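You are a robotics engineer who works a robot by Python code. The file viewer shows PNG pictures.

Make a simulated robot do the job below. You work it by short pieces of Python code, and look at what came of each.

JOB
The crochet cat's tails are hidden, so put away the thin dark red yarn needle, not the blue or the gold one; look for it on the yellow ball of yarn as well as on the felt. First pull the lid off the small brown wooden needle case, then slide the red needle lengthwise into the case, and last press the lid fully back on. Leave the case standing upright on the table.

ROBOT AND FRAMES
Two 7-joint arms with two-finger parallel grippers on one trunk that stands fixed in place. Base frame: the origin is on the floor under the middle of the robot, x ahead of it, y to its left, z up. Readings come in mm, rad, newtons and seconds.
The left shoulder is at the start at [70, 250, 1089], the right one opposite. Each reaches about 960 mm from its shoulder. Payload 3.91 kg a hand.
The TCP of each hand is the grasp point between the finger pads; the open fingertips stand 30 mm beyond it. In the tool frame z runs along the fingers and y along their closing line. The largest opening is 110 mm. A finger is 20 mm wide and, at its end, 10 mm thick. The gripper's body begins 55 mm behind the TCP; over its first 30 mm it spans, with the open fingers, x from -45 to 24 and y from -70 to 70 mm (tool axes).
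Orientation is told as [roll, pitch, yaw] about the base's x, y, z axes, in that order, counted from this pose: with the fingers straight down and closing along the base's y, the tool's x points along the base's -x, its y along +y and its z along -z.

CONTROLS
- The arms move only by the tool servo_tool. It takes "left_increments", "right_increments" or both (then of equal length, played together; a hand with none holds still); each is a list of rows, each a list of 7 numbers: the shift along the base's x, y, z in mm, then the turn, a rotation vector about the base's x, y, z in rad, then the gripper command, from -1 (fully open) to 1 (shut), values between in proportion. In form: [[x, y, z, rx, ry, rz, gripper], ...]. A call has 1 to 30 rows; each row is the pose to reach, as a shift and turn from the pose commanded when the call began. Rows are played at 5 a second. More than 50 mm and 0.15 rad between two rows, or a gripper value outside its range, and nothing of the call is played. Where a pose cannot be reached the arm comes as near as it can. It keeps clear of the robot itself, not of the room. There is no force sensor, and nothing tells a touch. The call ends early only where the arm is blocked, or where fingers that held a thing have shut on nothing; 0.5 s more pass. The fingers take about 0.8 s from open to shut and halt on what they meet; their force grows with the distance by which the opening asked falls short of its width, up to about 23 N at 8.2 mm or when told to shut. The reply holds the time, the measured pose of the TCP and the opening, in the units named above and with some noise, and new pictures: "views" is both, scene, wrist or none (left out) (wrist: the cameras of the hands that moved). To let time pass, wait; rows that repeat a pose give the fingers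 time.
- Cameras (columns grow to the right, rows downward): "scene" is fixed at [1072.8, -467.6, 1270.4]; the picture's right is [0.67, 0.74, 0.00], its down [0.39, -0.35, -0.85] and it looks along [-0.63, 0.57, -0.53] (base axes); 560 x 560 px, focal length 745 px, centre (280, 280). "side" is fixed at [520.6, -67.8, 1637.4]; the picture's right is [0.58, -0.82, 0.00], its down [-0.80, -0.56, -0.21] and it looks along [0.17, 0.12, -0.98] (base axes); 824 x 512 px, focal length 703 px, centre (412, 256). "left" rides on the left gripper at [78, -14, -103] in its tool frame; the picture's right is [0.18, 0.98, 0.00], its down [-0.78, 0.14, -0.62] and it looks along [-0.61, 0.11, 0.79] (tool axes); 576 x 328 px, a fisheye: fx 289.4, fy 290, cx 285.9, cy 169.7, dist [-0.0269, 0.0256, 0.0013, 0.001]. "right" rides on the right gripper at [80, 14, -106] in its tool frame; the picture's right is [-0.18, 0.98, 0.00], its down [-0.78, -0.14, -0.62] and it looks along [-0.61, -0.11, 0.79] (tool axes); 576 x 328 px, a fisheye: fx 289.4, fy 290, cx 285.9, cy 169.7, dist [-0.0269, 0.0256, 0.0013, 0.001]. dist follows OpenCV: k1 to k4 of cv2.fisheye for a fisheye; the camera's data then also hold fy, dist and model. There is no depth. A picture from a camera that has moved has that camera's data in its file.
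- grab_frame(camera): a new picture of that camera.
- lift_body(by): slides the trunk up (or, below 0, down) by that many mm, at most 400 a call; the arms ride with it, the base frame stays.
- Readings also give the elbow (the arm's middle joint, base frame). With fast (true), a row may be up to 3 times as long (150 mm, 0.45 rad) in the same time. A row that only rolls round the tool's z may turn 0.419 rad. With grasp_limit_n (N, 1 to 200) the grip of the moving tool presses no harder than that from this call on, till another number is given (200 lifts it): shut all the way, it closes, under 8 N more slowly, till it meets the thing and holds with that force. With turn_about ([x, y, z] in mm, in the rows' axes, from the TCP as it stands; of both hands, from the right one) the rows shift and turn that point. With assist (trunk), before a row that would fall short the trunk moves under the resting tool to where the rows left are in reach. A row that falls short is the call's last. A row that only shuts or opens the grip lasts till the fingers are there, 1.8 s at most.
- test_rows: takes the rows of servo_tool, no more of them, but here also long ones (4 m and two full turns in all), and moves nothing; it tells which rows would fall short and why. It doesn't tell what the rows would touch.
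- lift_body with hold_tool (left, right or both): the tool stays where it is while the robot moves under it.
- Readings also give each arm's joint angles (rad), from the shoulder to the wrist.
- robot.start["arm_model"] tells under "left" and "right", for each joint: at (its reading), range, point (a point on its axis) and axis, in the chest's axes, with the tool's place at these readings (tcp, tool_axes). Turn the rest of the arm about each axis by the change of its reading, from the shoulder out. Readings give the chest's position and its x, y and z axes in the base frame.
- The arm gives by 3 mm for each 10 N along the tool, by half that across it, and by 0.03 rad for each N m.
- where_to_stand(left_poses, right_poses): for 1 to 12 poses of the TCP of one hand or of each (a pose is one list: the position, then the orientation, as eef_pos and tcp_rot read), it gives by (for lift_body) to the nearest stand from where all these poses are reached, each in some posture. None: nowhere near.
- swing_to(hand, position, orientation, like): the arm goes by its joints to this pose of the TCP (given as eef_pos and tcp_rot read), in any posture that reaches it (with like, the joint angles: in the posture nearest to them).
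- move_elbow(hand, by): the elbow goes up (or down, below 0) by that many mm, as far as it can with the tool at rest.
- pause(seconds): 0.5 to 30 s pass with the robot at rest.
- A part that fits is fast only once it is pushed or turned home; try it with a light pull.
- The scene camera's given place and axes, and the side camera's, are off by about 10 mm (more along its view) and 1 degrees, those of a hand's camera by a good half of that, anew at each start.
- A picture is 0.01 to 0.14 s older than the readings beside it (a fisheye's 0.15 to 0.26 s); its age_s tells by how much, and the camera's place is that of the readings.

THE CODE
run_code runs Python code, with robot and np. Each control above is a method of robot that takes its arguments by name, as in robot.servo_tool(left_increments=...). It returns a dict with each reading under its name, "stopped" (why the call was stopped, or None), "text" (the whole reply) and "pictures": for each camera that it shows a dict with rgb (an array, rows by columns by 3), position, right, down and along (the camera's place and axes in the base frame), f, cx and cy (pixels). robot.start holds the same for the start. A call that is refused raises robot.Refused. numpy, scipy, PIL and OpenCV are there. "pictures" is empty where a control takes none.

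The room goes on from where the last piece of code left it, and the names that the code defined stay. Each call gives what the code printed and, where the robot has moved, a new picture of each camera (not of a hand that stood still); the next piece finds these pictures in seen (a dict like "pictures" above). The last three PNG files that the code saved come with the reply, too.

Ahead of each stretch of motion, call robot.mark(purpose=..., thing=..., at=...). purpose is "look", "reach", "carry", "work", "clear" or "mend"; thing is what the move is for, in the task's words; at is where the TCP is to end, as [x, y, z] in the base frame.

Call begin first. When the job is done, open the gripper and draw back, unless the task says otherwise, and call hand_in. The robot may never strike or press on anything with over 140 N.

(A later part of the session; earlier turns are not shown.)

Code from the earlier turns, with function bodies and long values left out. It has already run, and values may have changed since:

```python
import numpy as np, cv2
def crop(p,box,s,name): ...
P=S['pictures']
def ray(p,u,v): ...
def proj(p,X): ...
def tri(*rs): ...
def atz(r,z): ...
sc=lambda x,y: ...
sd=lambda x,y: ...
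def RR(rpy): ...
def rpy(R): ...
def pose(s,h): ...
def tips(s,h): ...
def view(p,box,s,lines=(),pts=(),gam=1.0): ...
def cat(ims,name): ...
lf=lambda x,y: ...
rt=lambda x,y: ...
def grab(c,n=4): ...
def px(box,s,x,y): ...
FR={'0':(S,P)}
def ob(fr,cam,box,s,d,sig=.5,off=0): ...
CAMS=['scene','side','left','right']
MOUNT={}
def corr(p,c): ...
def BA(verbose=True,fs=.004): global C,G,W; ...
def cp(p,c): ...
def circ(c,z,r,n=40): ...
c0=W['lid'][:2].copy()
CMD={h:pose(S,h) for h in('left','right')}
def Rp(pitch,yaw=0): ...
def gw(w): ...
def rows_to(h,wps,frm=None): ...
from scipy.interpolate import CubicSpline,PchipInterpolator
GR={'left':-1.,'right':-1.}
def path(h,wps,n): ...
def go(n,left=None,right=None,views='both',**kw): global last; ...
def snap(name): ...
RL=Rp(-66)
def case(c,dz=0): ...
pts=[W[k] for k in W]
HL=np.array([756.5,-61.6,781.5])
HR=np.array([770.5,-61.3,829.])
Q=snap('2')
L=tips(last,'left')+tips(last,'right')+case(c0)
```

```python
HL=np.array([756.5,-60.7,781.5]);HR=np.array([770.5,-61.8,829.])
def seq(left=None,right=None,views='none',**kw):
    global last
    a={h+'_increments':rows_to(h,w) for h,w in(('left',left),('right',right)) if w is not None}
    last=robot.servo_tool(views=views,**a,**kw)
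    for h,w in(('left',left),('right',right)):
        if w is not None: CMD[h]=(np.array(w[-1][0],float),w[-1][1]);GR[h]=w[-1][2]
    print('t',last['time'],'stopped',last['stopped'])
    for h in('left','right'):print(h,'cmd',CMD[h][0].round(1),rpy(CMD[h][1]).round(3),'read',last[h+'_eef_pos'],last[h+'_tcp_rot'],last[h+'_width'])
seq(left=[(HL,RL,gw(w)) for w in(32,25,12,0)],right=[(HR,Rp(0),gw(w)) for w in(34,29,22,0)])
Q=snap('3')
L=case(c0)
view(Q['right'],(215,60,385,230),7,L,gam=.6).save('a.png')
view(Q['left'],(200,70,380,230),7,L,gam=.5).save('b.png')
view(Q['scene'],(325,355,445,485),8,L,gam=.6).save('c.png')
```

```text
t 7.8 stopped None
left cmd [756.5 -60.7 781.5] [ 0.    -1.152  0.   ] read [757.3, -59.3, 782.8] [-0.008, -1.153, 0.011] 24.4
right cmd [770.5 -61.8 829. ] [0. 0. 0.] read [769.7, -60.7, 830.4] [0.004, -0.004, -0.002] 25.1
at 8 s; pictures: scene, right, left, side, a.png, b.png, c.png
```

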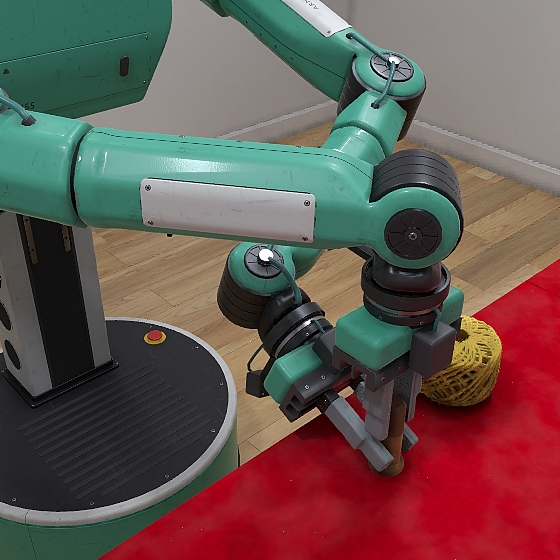

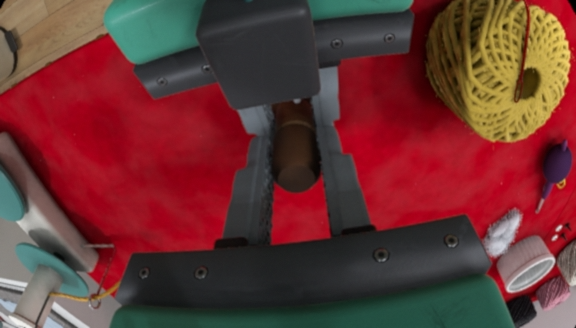

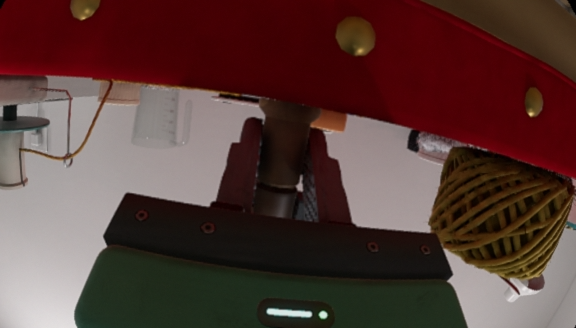

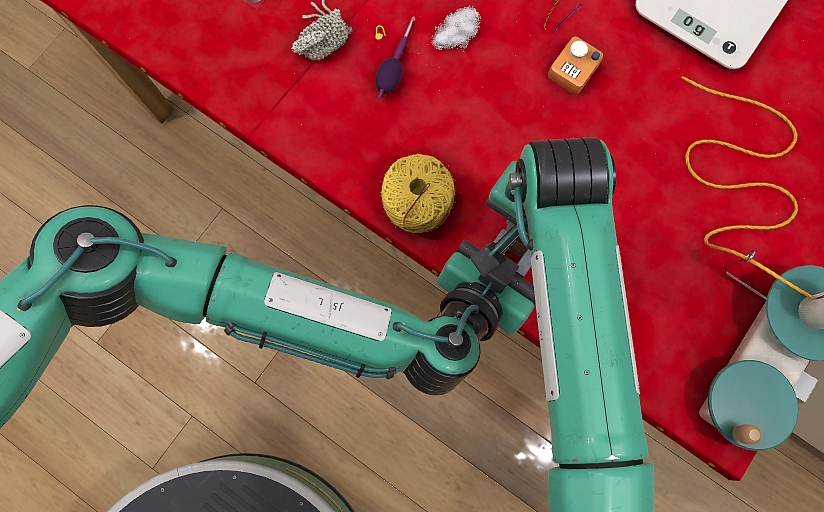

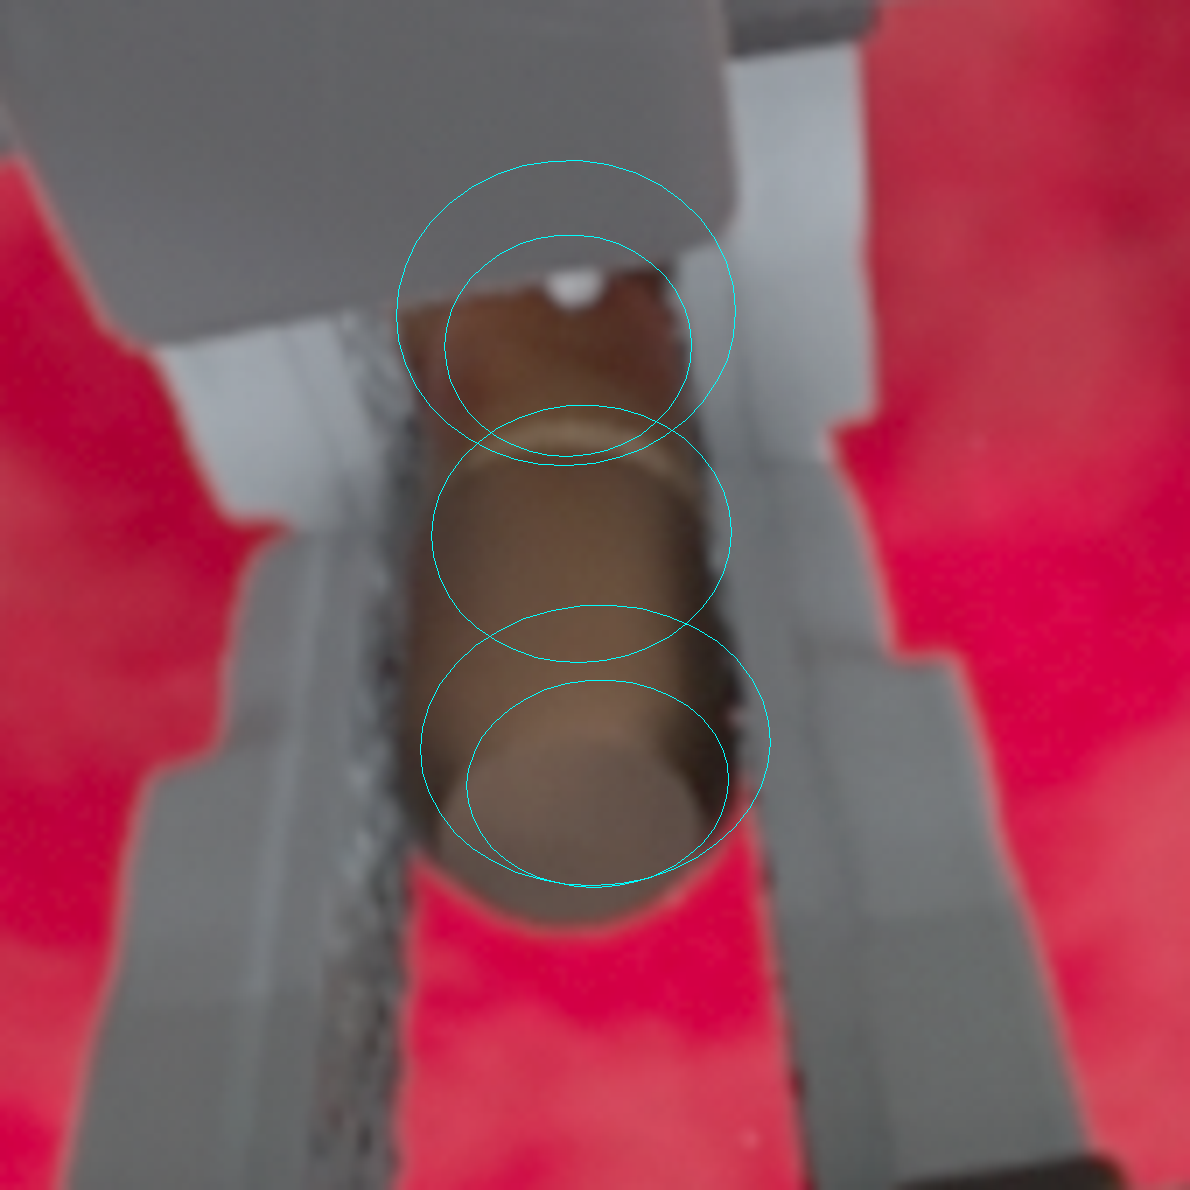

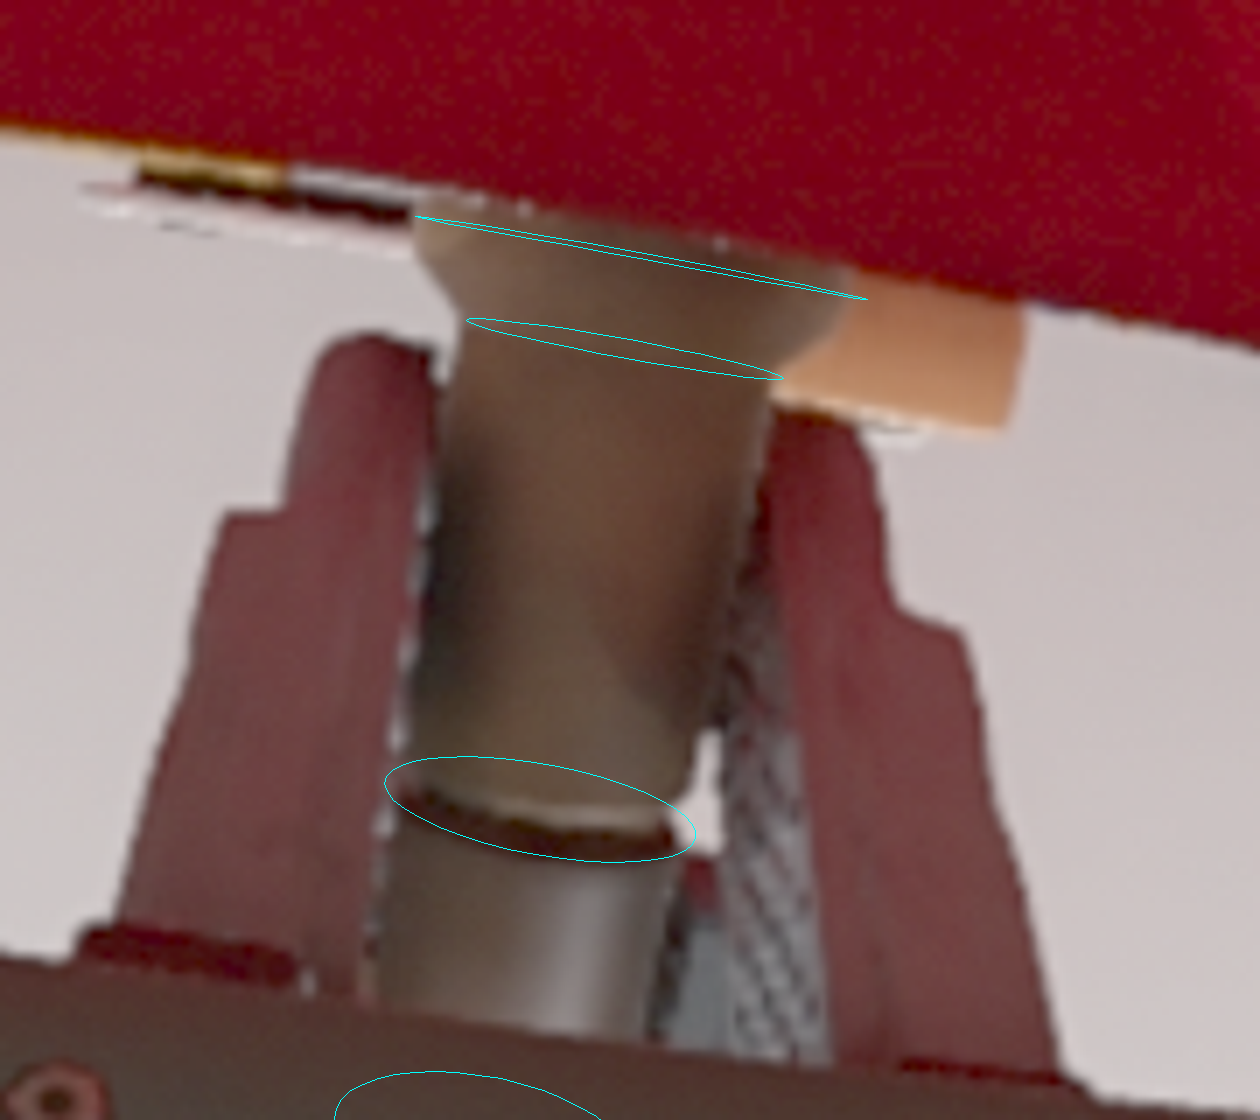

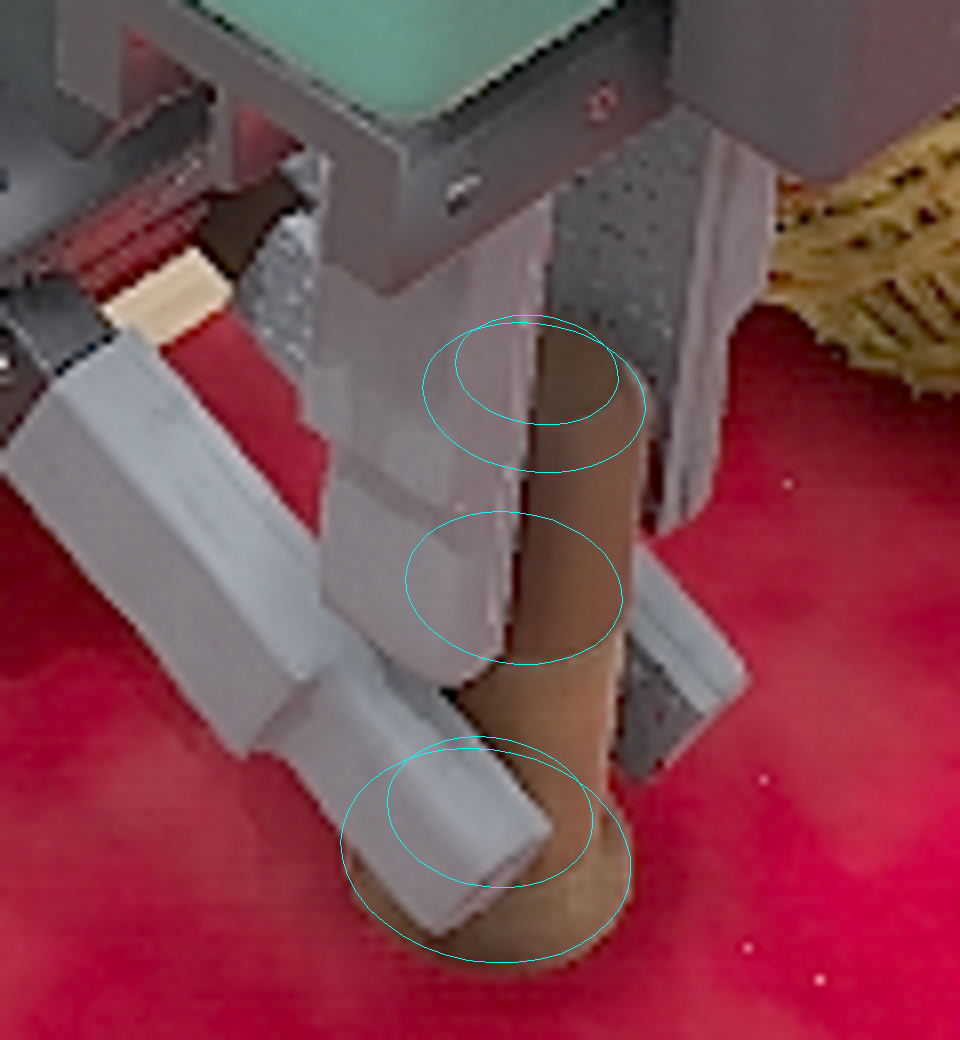

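```python
robot.mark(purpose='work',thing='lid of the needle case (pull off)',at=(HR+[0,0,48]).tolist())
seq(right=[(HR+[0,0,z],Rp(0),1) for z in(2,5,9,14,20,28,37,44,48)])
Q=snap('4')
L=case(c0)[2:]
view(Q['right'],(215,60,385,230),7,gam=.6).save('a.png')
view(Q['left'],(200,70,380,230),7,gam=.5).save('b.png')
view(Q['scene'],(335,345,435,485),8,gam=.6).save('c.png')
```

```text
t 10.0 stopped None
left cmd [756.5 -60.7 781.5] [ 0.    -1.152  0.   ] read [758.9, -58.6, 782.8] [-0.008, -1.152, 0.012] 24.4
right cmd [770.5 -61.8 877. ] [0. 0. 0.] read [769.1, -61.5, 877.7] [0.002, -0.004, -0.002] 25.1
at 10 s; pictures: scene, right, side, a.png, b.png, c.png
```

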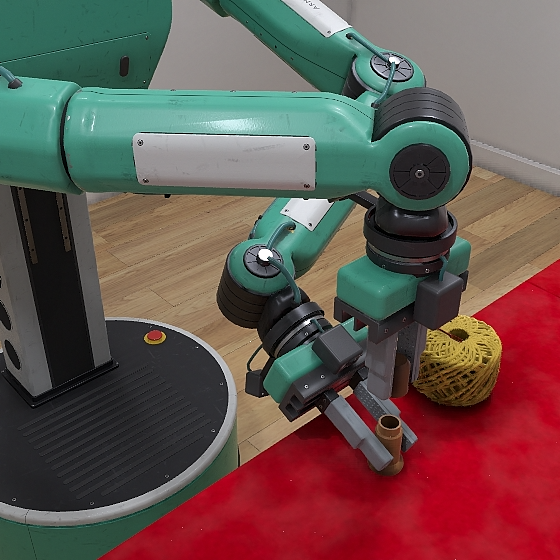

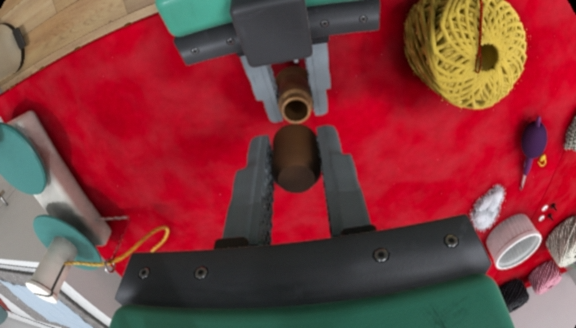

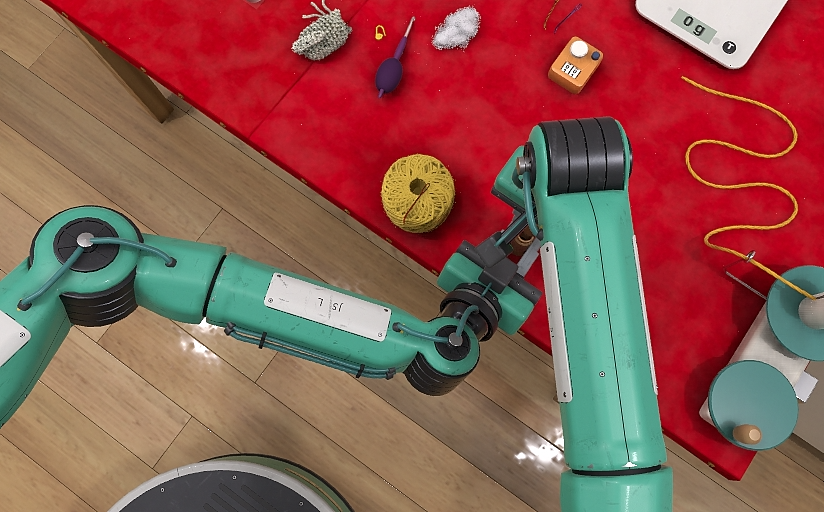

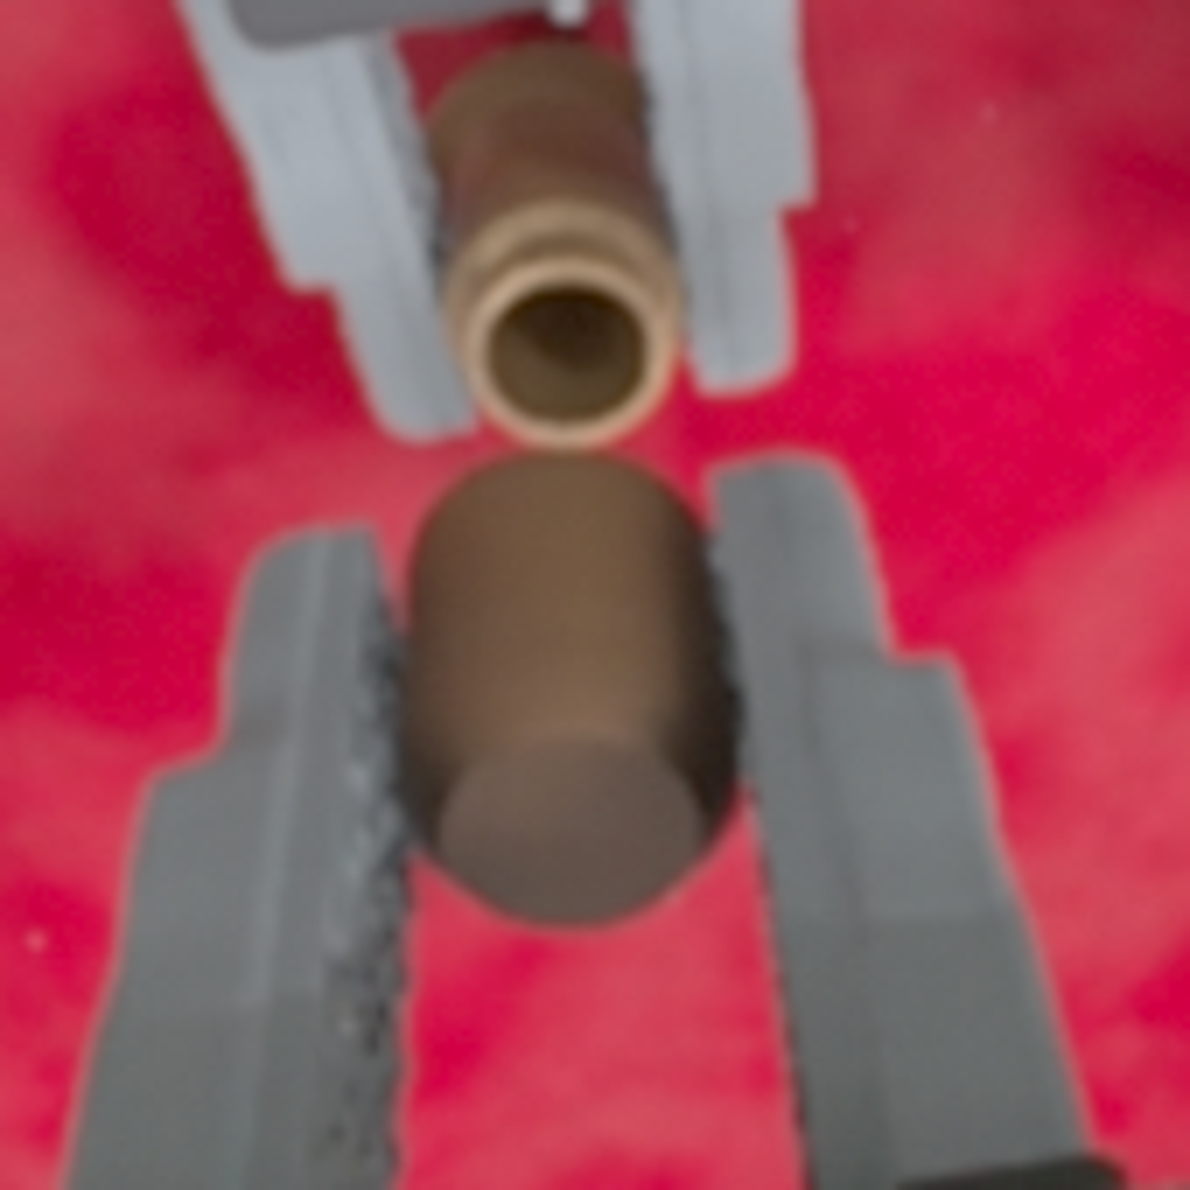

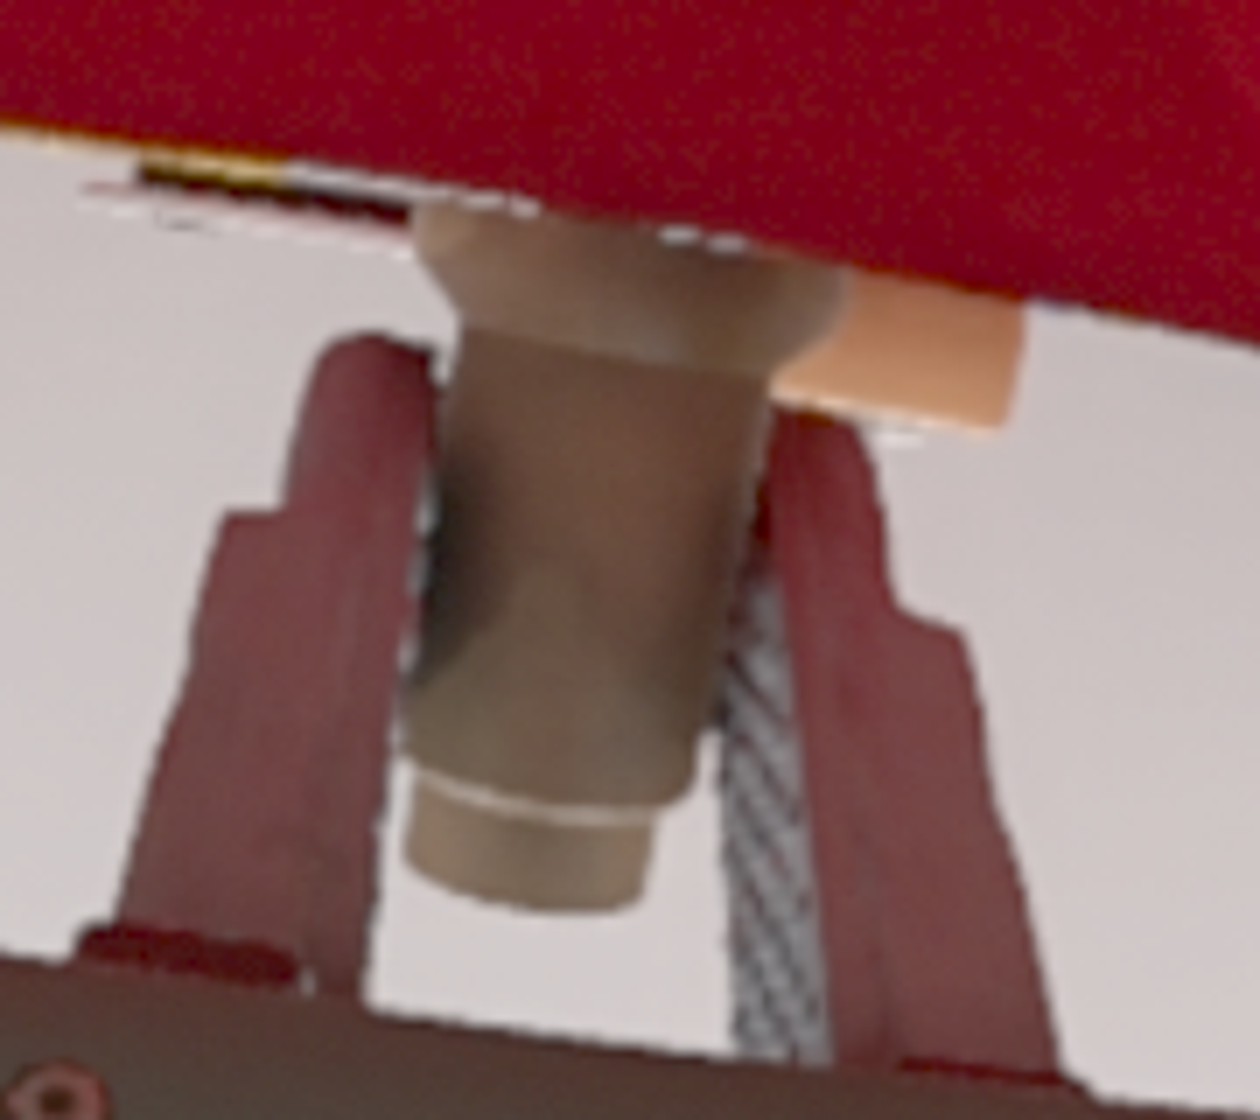

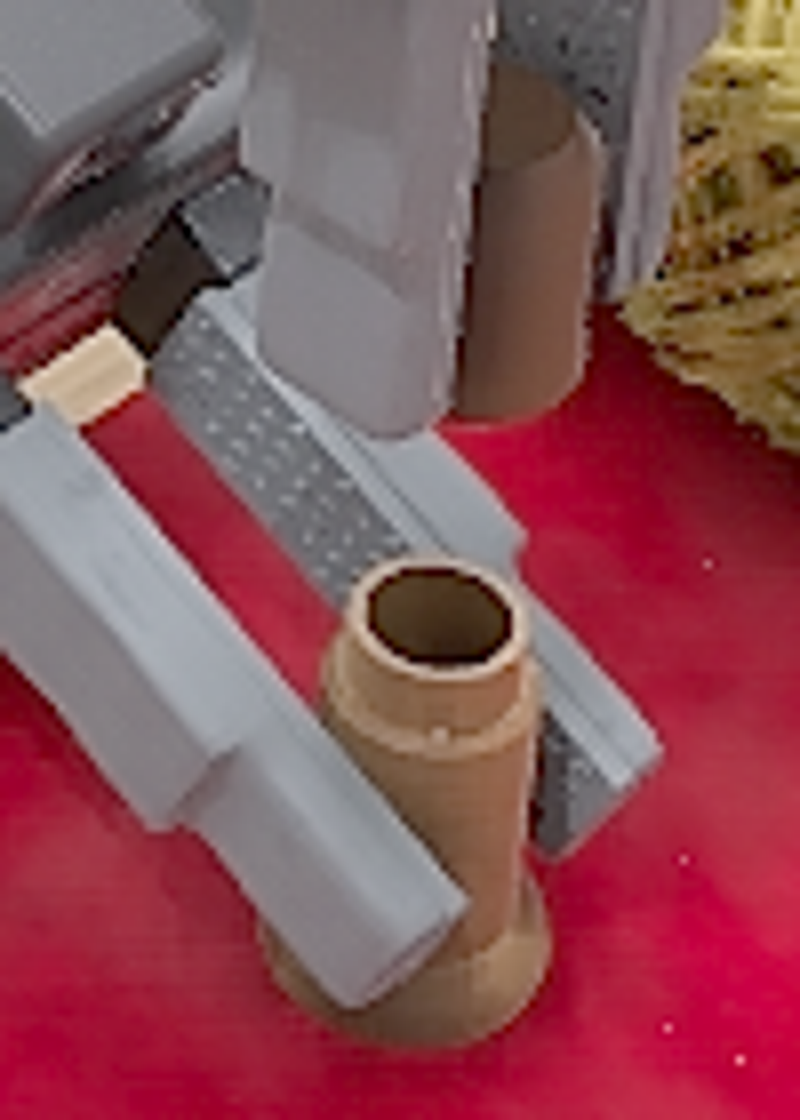

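```python
qs,qd=cp(P['scene'],'scene'),cp(P['side'],'side')
N={}
for n,a,b in(('tip',(88,150),(892,738)),('bend',(175,162),(915,622)),('e0',(495,338),(1148,290)),('e1',(628,405),(1250,157))):
    N[n]=tri(ray(qs,*px((405,305),11,*a)),ray(qd,*px((395,172),14,b[0]-770,b[1])));print(n,N[n])
RN=Rp(0,1.5)
robot.mark(purpose='clear',thing='needle case',at=[722,-60.7,800])
seq(left=[(HL,RL,gw(28)),(HL,RL,gw(46))])
robot.mark(purpose='reach',thing='red needle',at=[724,70,860])
go(16,left=[((722,-60.7,802),RL,gw(46)),((708,-45,850),Rp(-54),gw(40)),((716,25,882),Rp(-22,1),gw(25)),((724,70,860),RN,gw(16))],
      right=[((760,-150,885),Rp(0),1),((745,-220,880),Rp(0),1)],views='none')
Q=snap('5')
L=tips(last,'left')+[np.array([N[k][0] for k in N])]
view(Q['left'],(215,40,375,200),7,L,gam=.7).save('a.png')
view(Q['scene'],(400,270,500,360),11,L,gam=.7).save('b.png')
view(Q['right'],(460,10,576,130),9,L,gam=.7).save('c.png')
```

```text
tip (array([689.3,  65.5, 813.1]), [0.1, 0.1])
bend (array([697.9,  69.1, 814.8]), [0.7, 0.7])
e0 (array([734.4,  70.5, 813.5]), [0.3, 0.3])
e1 (array([749.4,  70.2, 814.2]), [0.1, 0.1])
t 10.8 stopped None
left cmd [756.5 -60.7 781.5] [ 0.    -1.152  0.   ] read [759.1, -58.2, 782.6] [-0.008, -1.15, 0.01] 46.2
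right cmd [770.5 -61.8 877. ] [0. 0. 0.] read [769.2, -61.6, 877.7] [0.002, -0.004, -0.002] 25.1
t 14.8 stopped None
left cmd [724.  70. 860.] [0.    0.    0.026] read [725.2, 69.8, 861.7] [0.004, -0.003, 0.022] 16.3
right cmd [ 745. -220.  880.] [0. 0. 0.] read [743.3, -219.4, 880.4] [0.002, -0.004, -0.002] 25.1
at 15 s; pictures: scene, right, left, side, a.png, b.png, c.png
```

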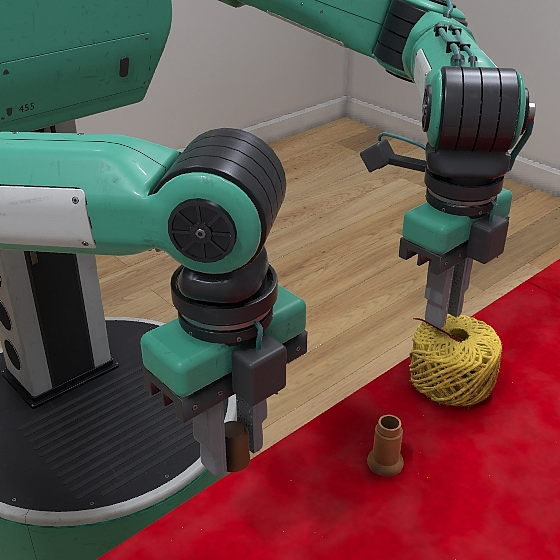

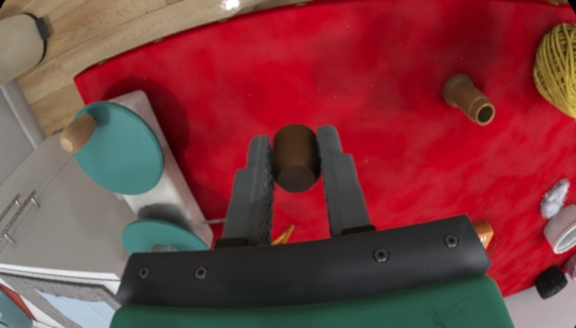

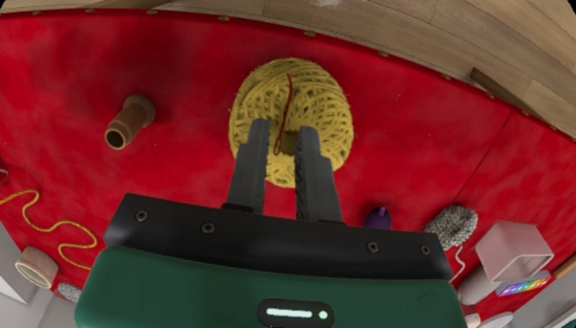

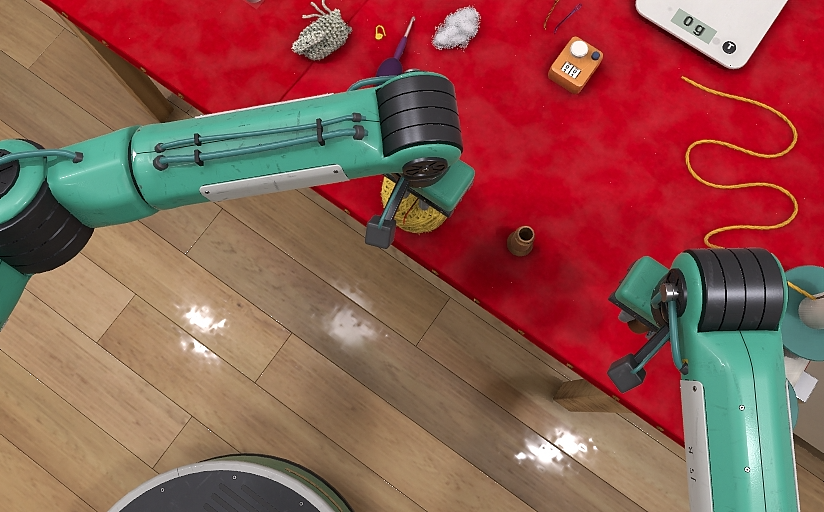

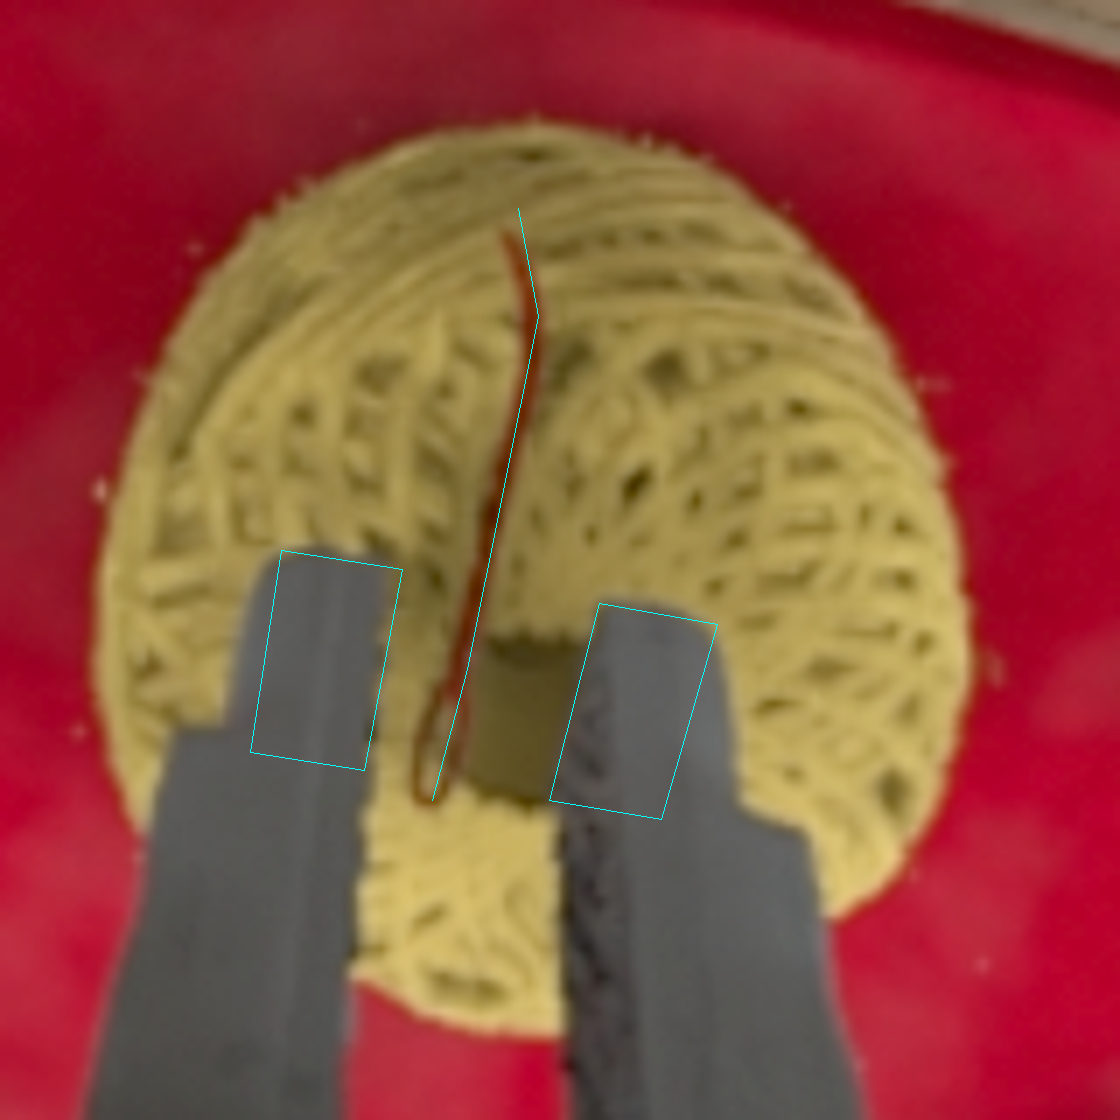

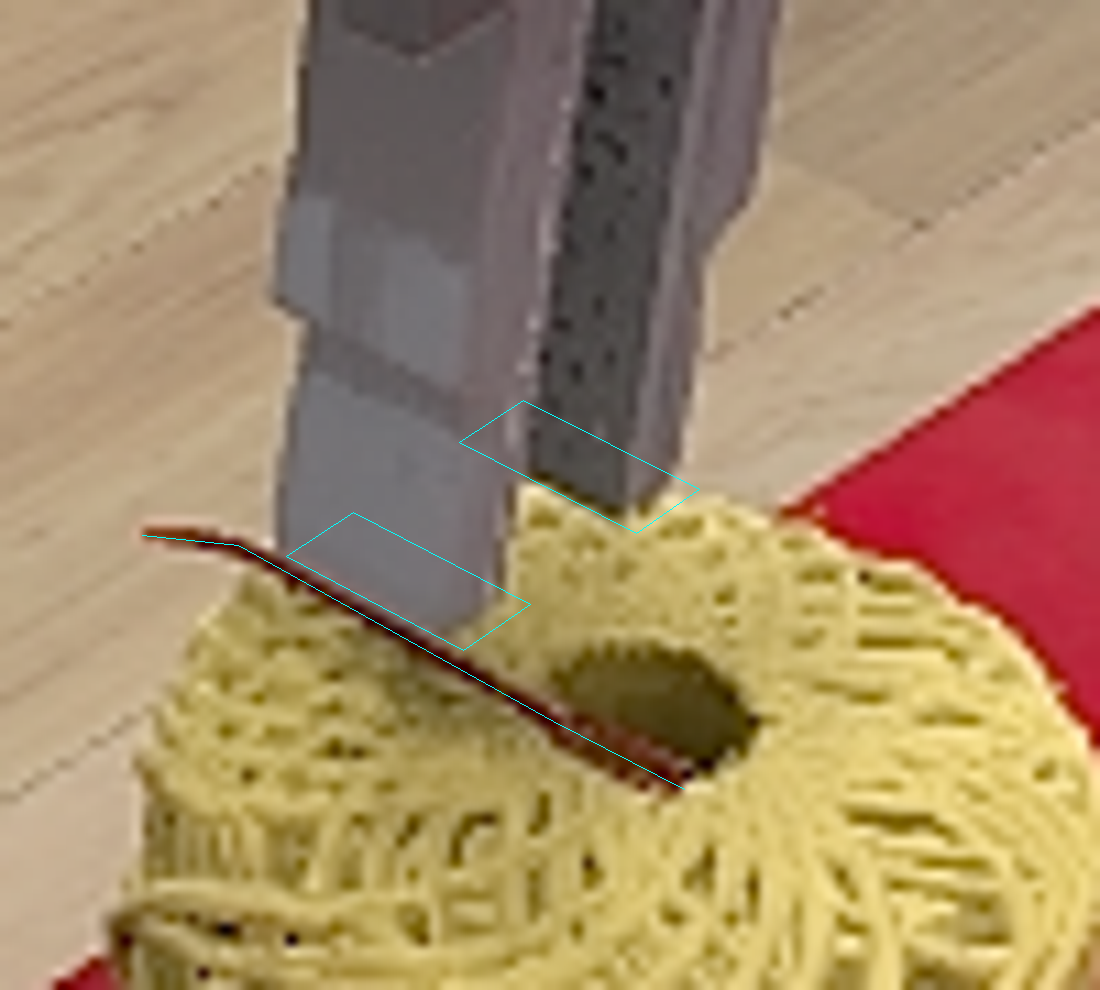

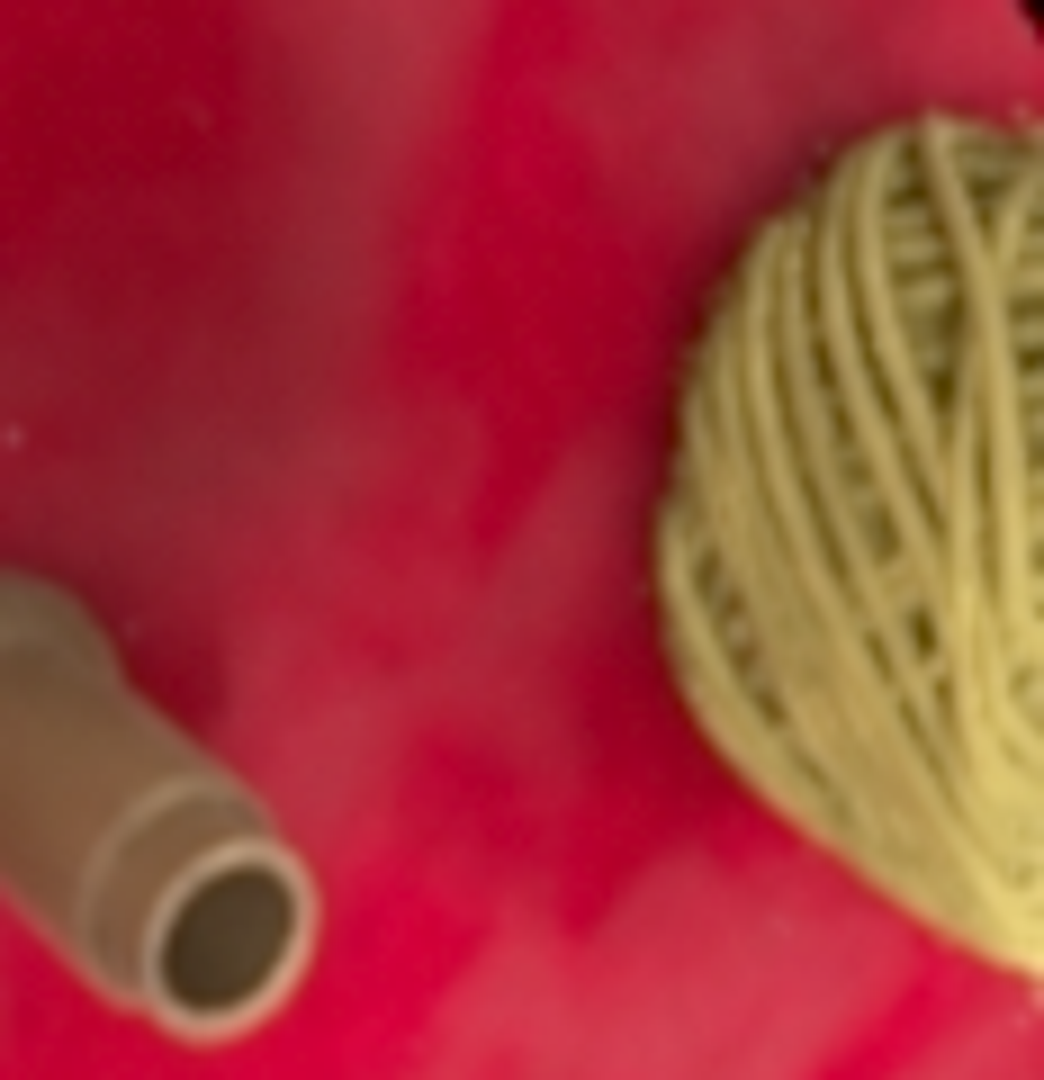

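```python
def shifted(p,du,dv):
    q=dict(p);q['cx']+=du;q['cy']+=dv;return q
ql=shifted(Q['left'],2/7,-6/7);qs=shifted(Q['scene'],-12/11,-14/11)
for n,a,b in(('tip',(505,230),(143,533)),('e0',(456,680),(548,718)),('e1',(425,806),(682,788))):
    print(n,tri(ray(ql,*px((215,40),7,*a)),ray(qs,*px((400,270),11,*b))))
GN=np.array([723.5,69.6,840.5])
robot.mark(purpose='reach',thing='red needle',at=GN.tolist())
seq(left=[(GN+[0,0,z],RN,gw(13)) for z in(13,7,3,1,0)])
Q=snap('6')
L=tips(last,'left')+[np.array([N[k][0] for k in N])]
view(Q['left'],(215,40,375,200),7,L,gam=.7).save('a.png')
view(Q['scene'],(400,280,500,370),11,L,gam=.7).save('b.png')
```

```text
tip (array([691.7,  64.6, 813.5]), [0.2, 0.2])
e0 (array([736.1,  69.5, 813.9]), [0.2, 0.2])
e1 (array([751. ,  69.5, 814.1]), [0.0, 0.0])
t 16.2 stopped None
left cmd [723.5  69.6 840.5] [0.    0.    0.026] read [724.3, 69.4, 842.1] [0.004, -0.001, 0.022] 13.4
right cmd [ 745. -220.  880.] [0. 0. 0.] read [743.6, -218.9, 880.5] [0.002, -0.004, -0.002] 25.1
at 16 s; pictures: scene, left, side, a.png, b.png
```

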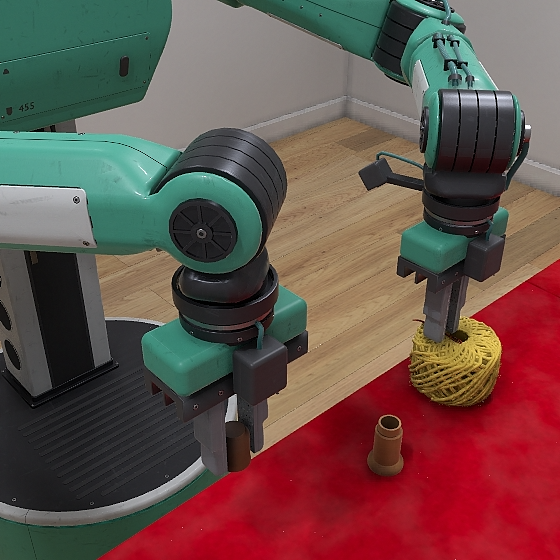

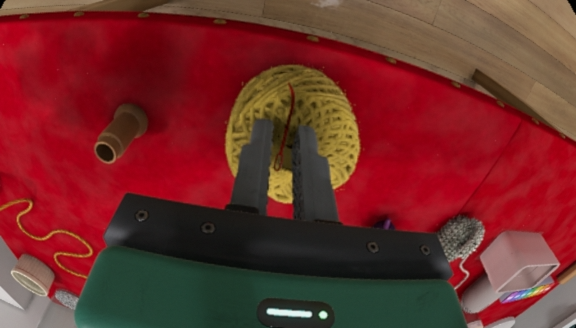

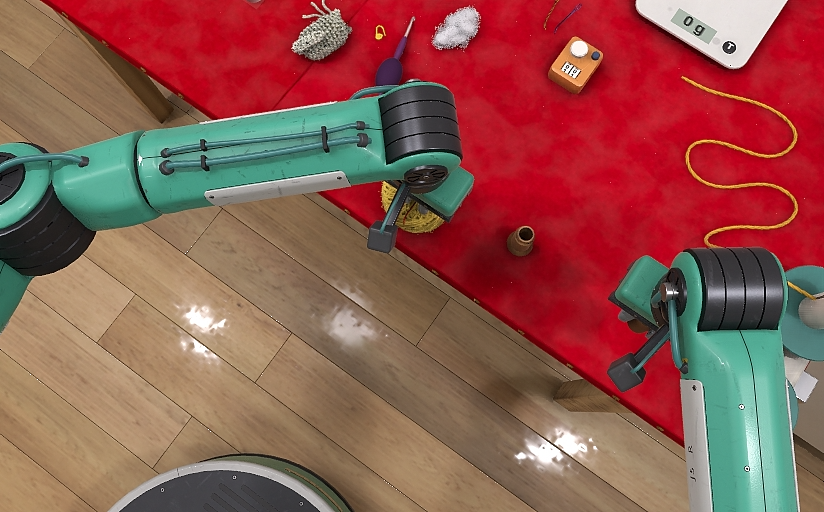

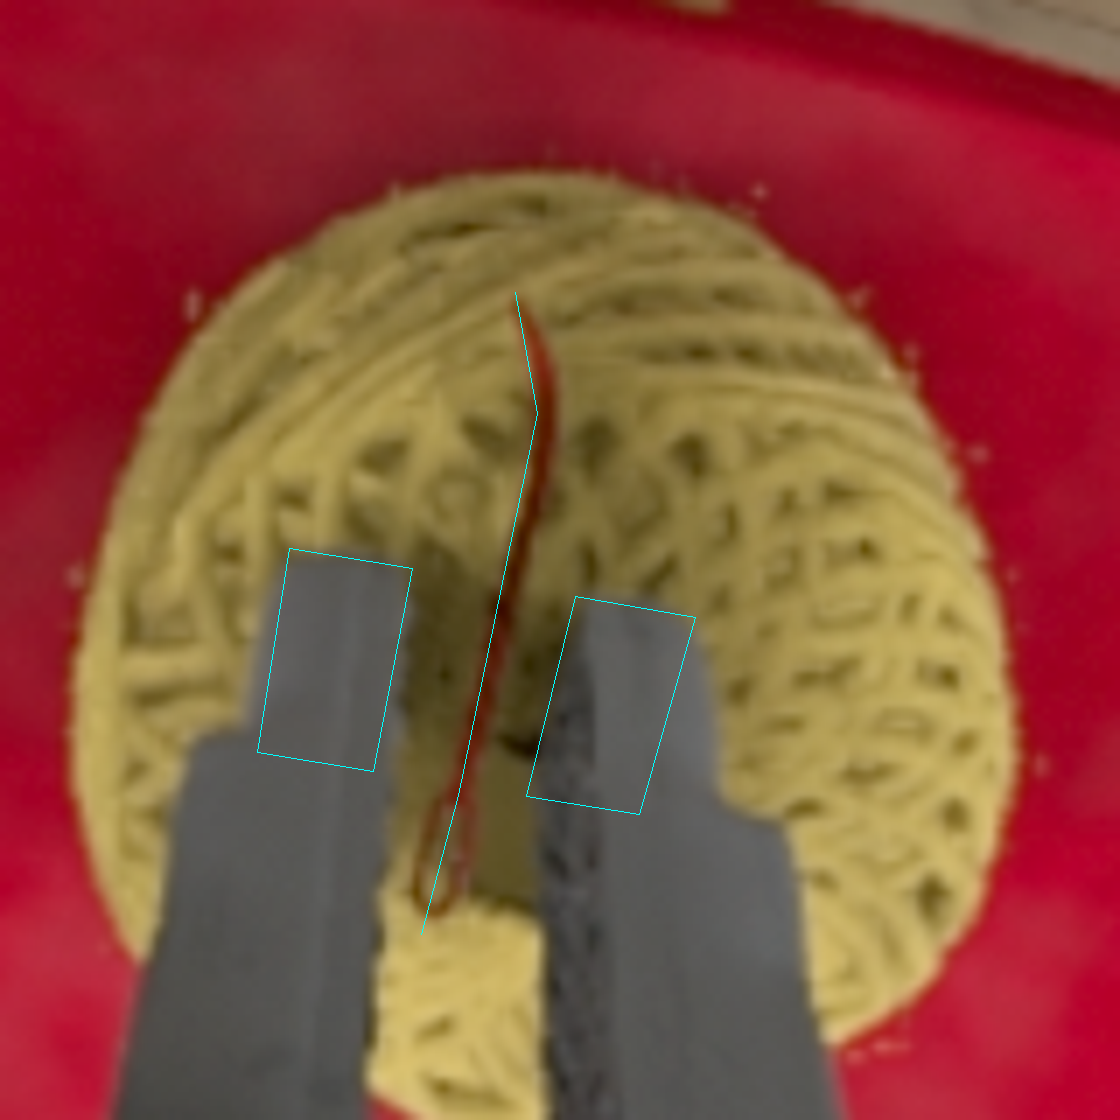

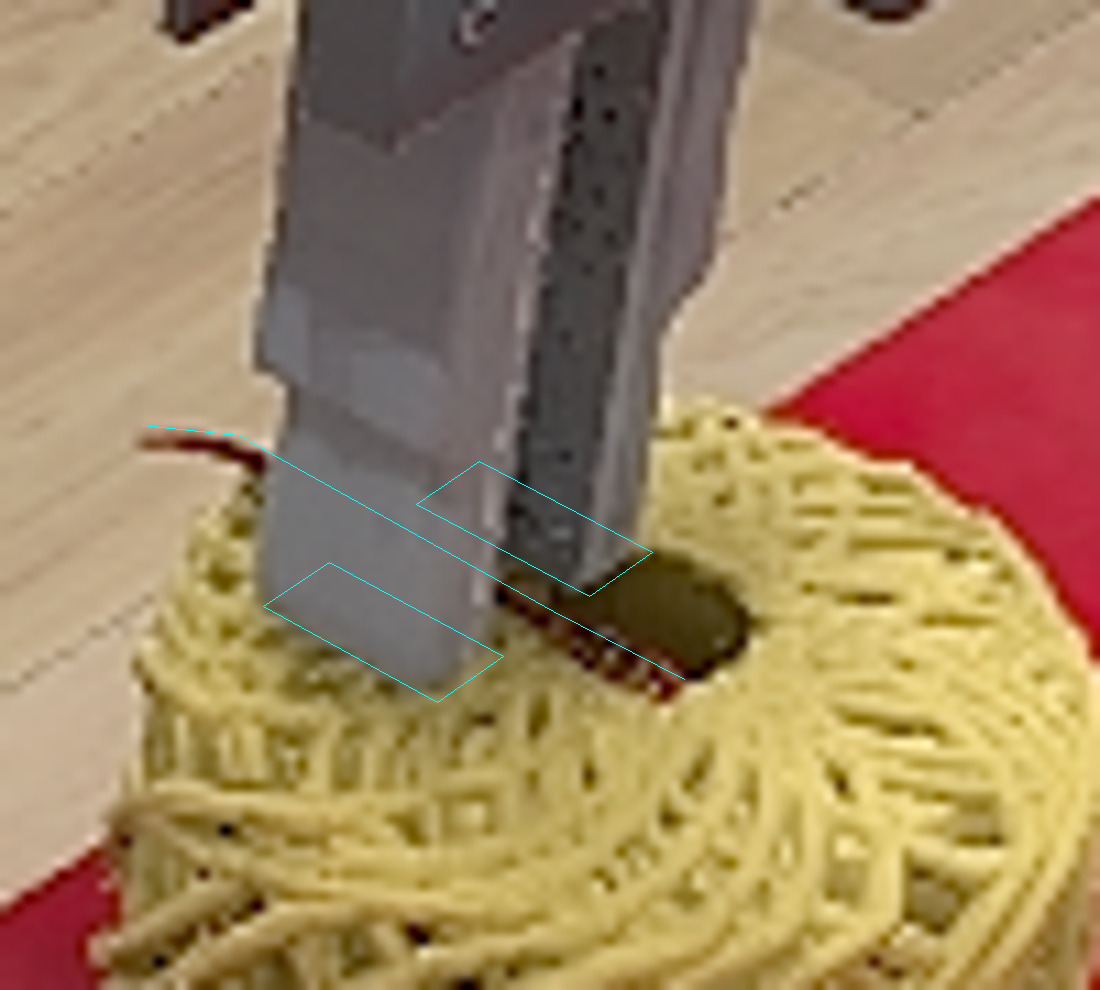

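```python
a,b=FR['5'][1]['scene'],FR['6'][1]['scene']
cat([view(a,(405,305,510,412),7),view(b,(405,305,510,412),7)],'a.png')
def shift(a,b,box):
    x0,y0,x1,y1=box
    A=cv2.cvtColor(a['rgb'],cv2.COLOR_RGB2GRAY).astype(np.float32);B=cv2.cvtColor(b['rgb'],cv2.COLOR_RGB2GRAY).astype(np.float32)
    M=np.array([[1,0,x0],[0,1,y0]],np.float32)
    cc,M=cv2.findTransformECC(A[y0:y1,x0:x1],B,M,cv2.MOTION_TRANSLATION,(3,100,1e-5),None,1)
    return (M[:,2]-[x0,y0]).round(2),round(cc,2)
for bx in((470,325,495,350),(430,375,480,400),(420,348,445,370),(478,355,498,385),(370,415,403,475)):print(bx,shift(a,b,bx))
ql=shifted(Q['left'],2/7,-6/7);qs=shifted(Q['scene'],-10/11,-12/11)
for n,a_,b_ in(('tip',(520,305),(138,443)),('e1',(432,918),(680,696))):
    print(n,tri(ray(ql,*px((215,40),7,*a_)),ray(qs,*px((400,280),11,*b_))))
```

```text
(470, 325, 495, 350) (array([-1.99,  6.58]), 0.16)
(430, 375, 480, 400) (array([-0.04,  0.47]), 0.83)
(420, 348, 445, 370) (array([-0.37,  0.94]), 0.88)
(478, 355, 498, 385) (array([-0.29,  1.08]), 0.93)
(370, 415, 403, 475) (array([-0.,  0.]), 1.0)
tip (array([691.1,  65.7, 810.7]), [0.7, 0.7])
e1 (array([750.2,  70.9, 811.2]), [0.2, 0.2])
at 16 s; pictures: a.png
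```

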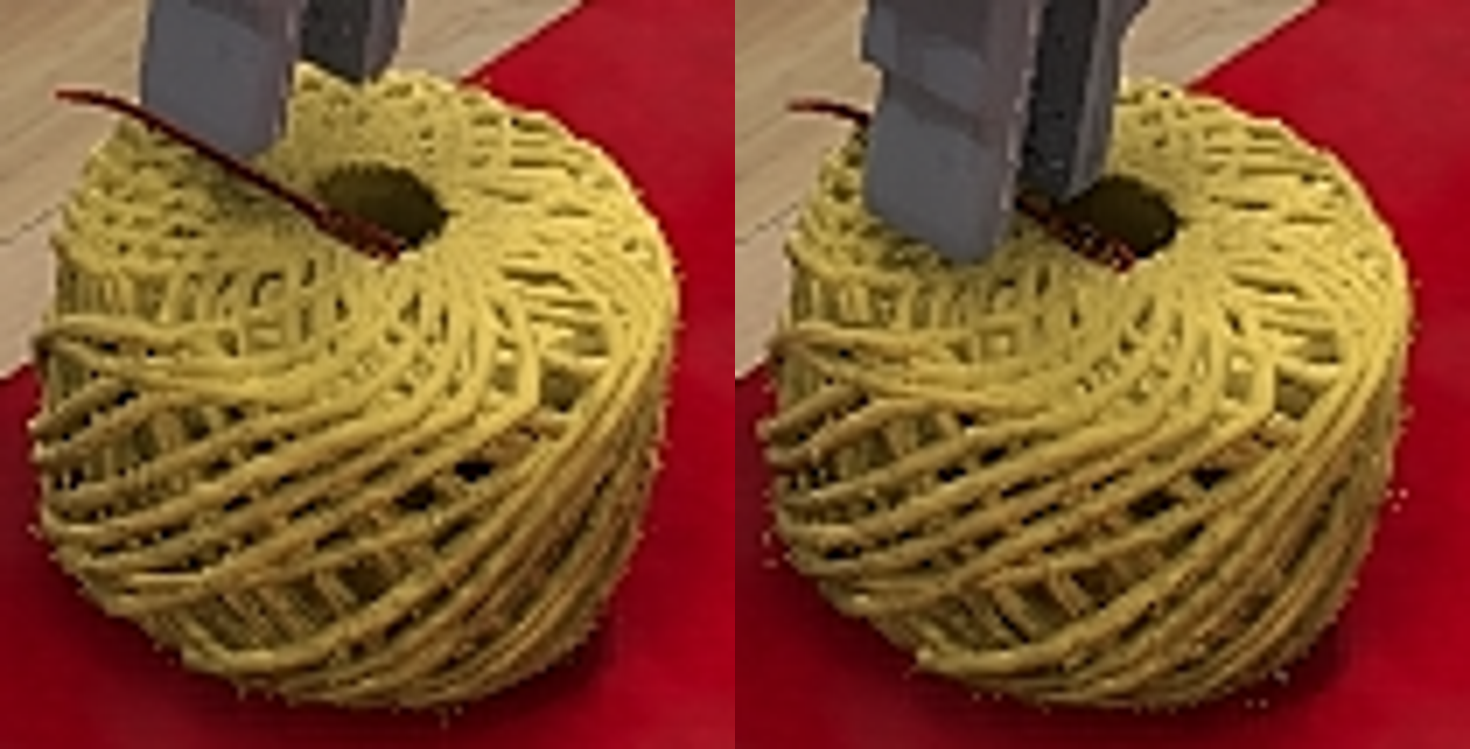

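```python
GN=np.array([723.5,70.2,840.8])
seq(left=[(GN,RN,gw(8)),(GN,RN,1),(GN,RN,1)])
Q=snap('7')
view(Q['left'],(215,40,375,200),7,gam=.7).save('a.png')
view(Q['scene'],(400,280,500,370),11,gam=.7).save('b.png')
```

```text
t 17.4 stopped None
left cmd [723.5  70.2 840.8] [0.    0.    0.026] read [724.8, 70.4, 843.5] [0.006, 0.002, 0.021] 1.2
right cmd [ 745. -220.  880.] [0. 0. 0.] read [743.6, -219.0, 880.7] [0.002, -0.005, -0.002] 25.1
at 17 s; pictures: scene, left, side, a.png, b.png
```

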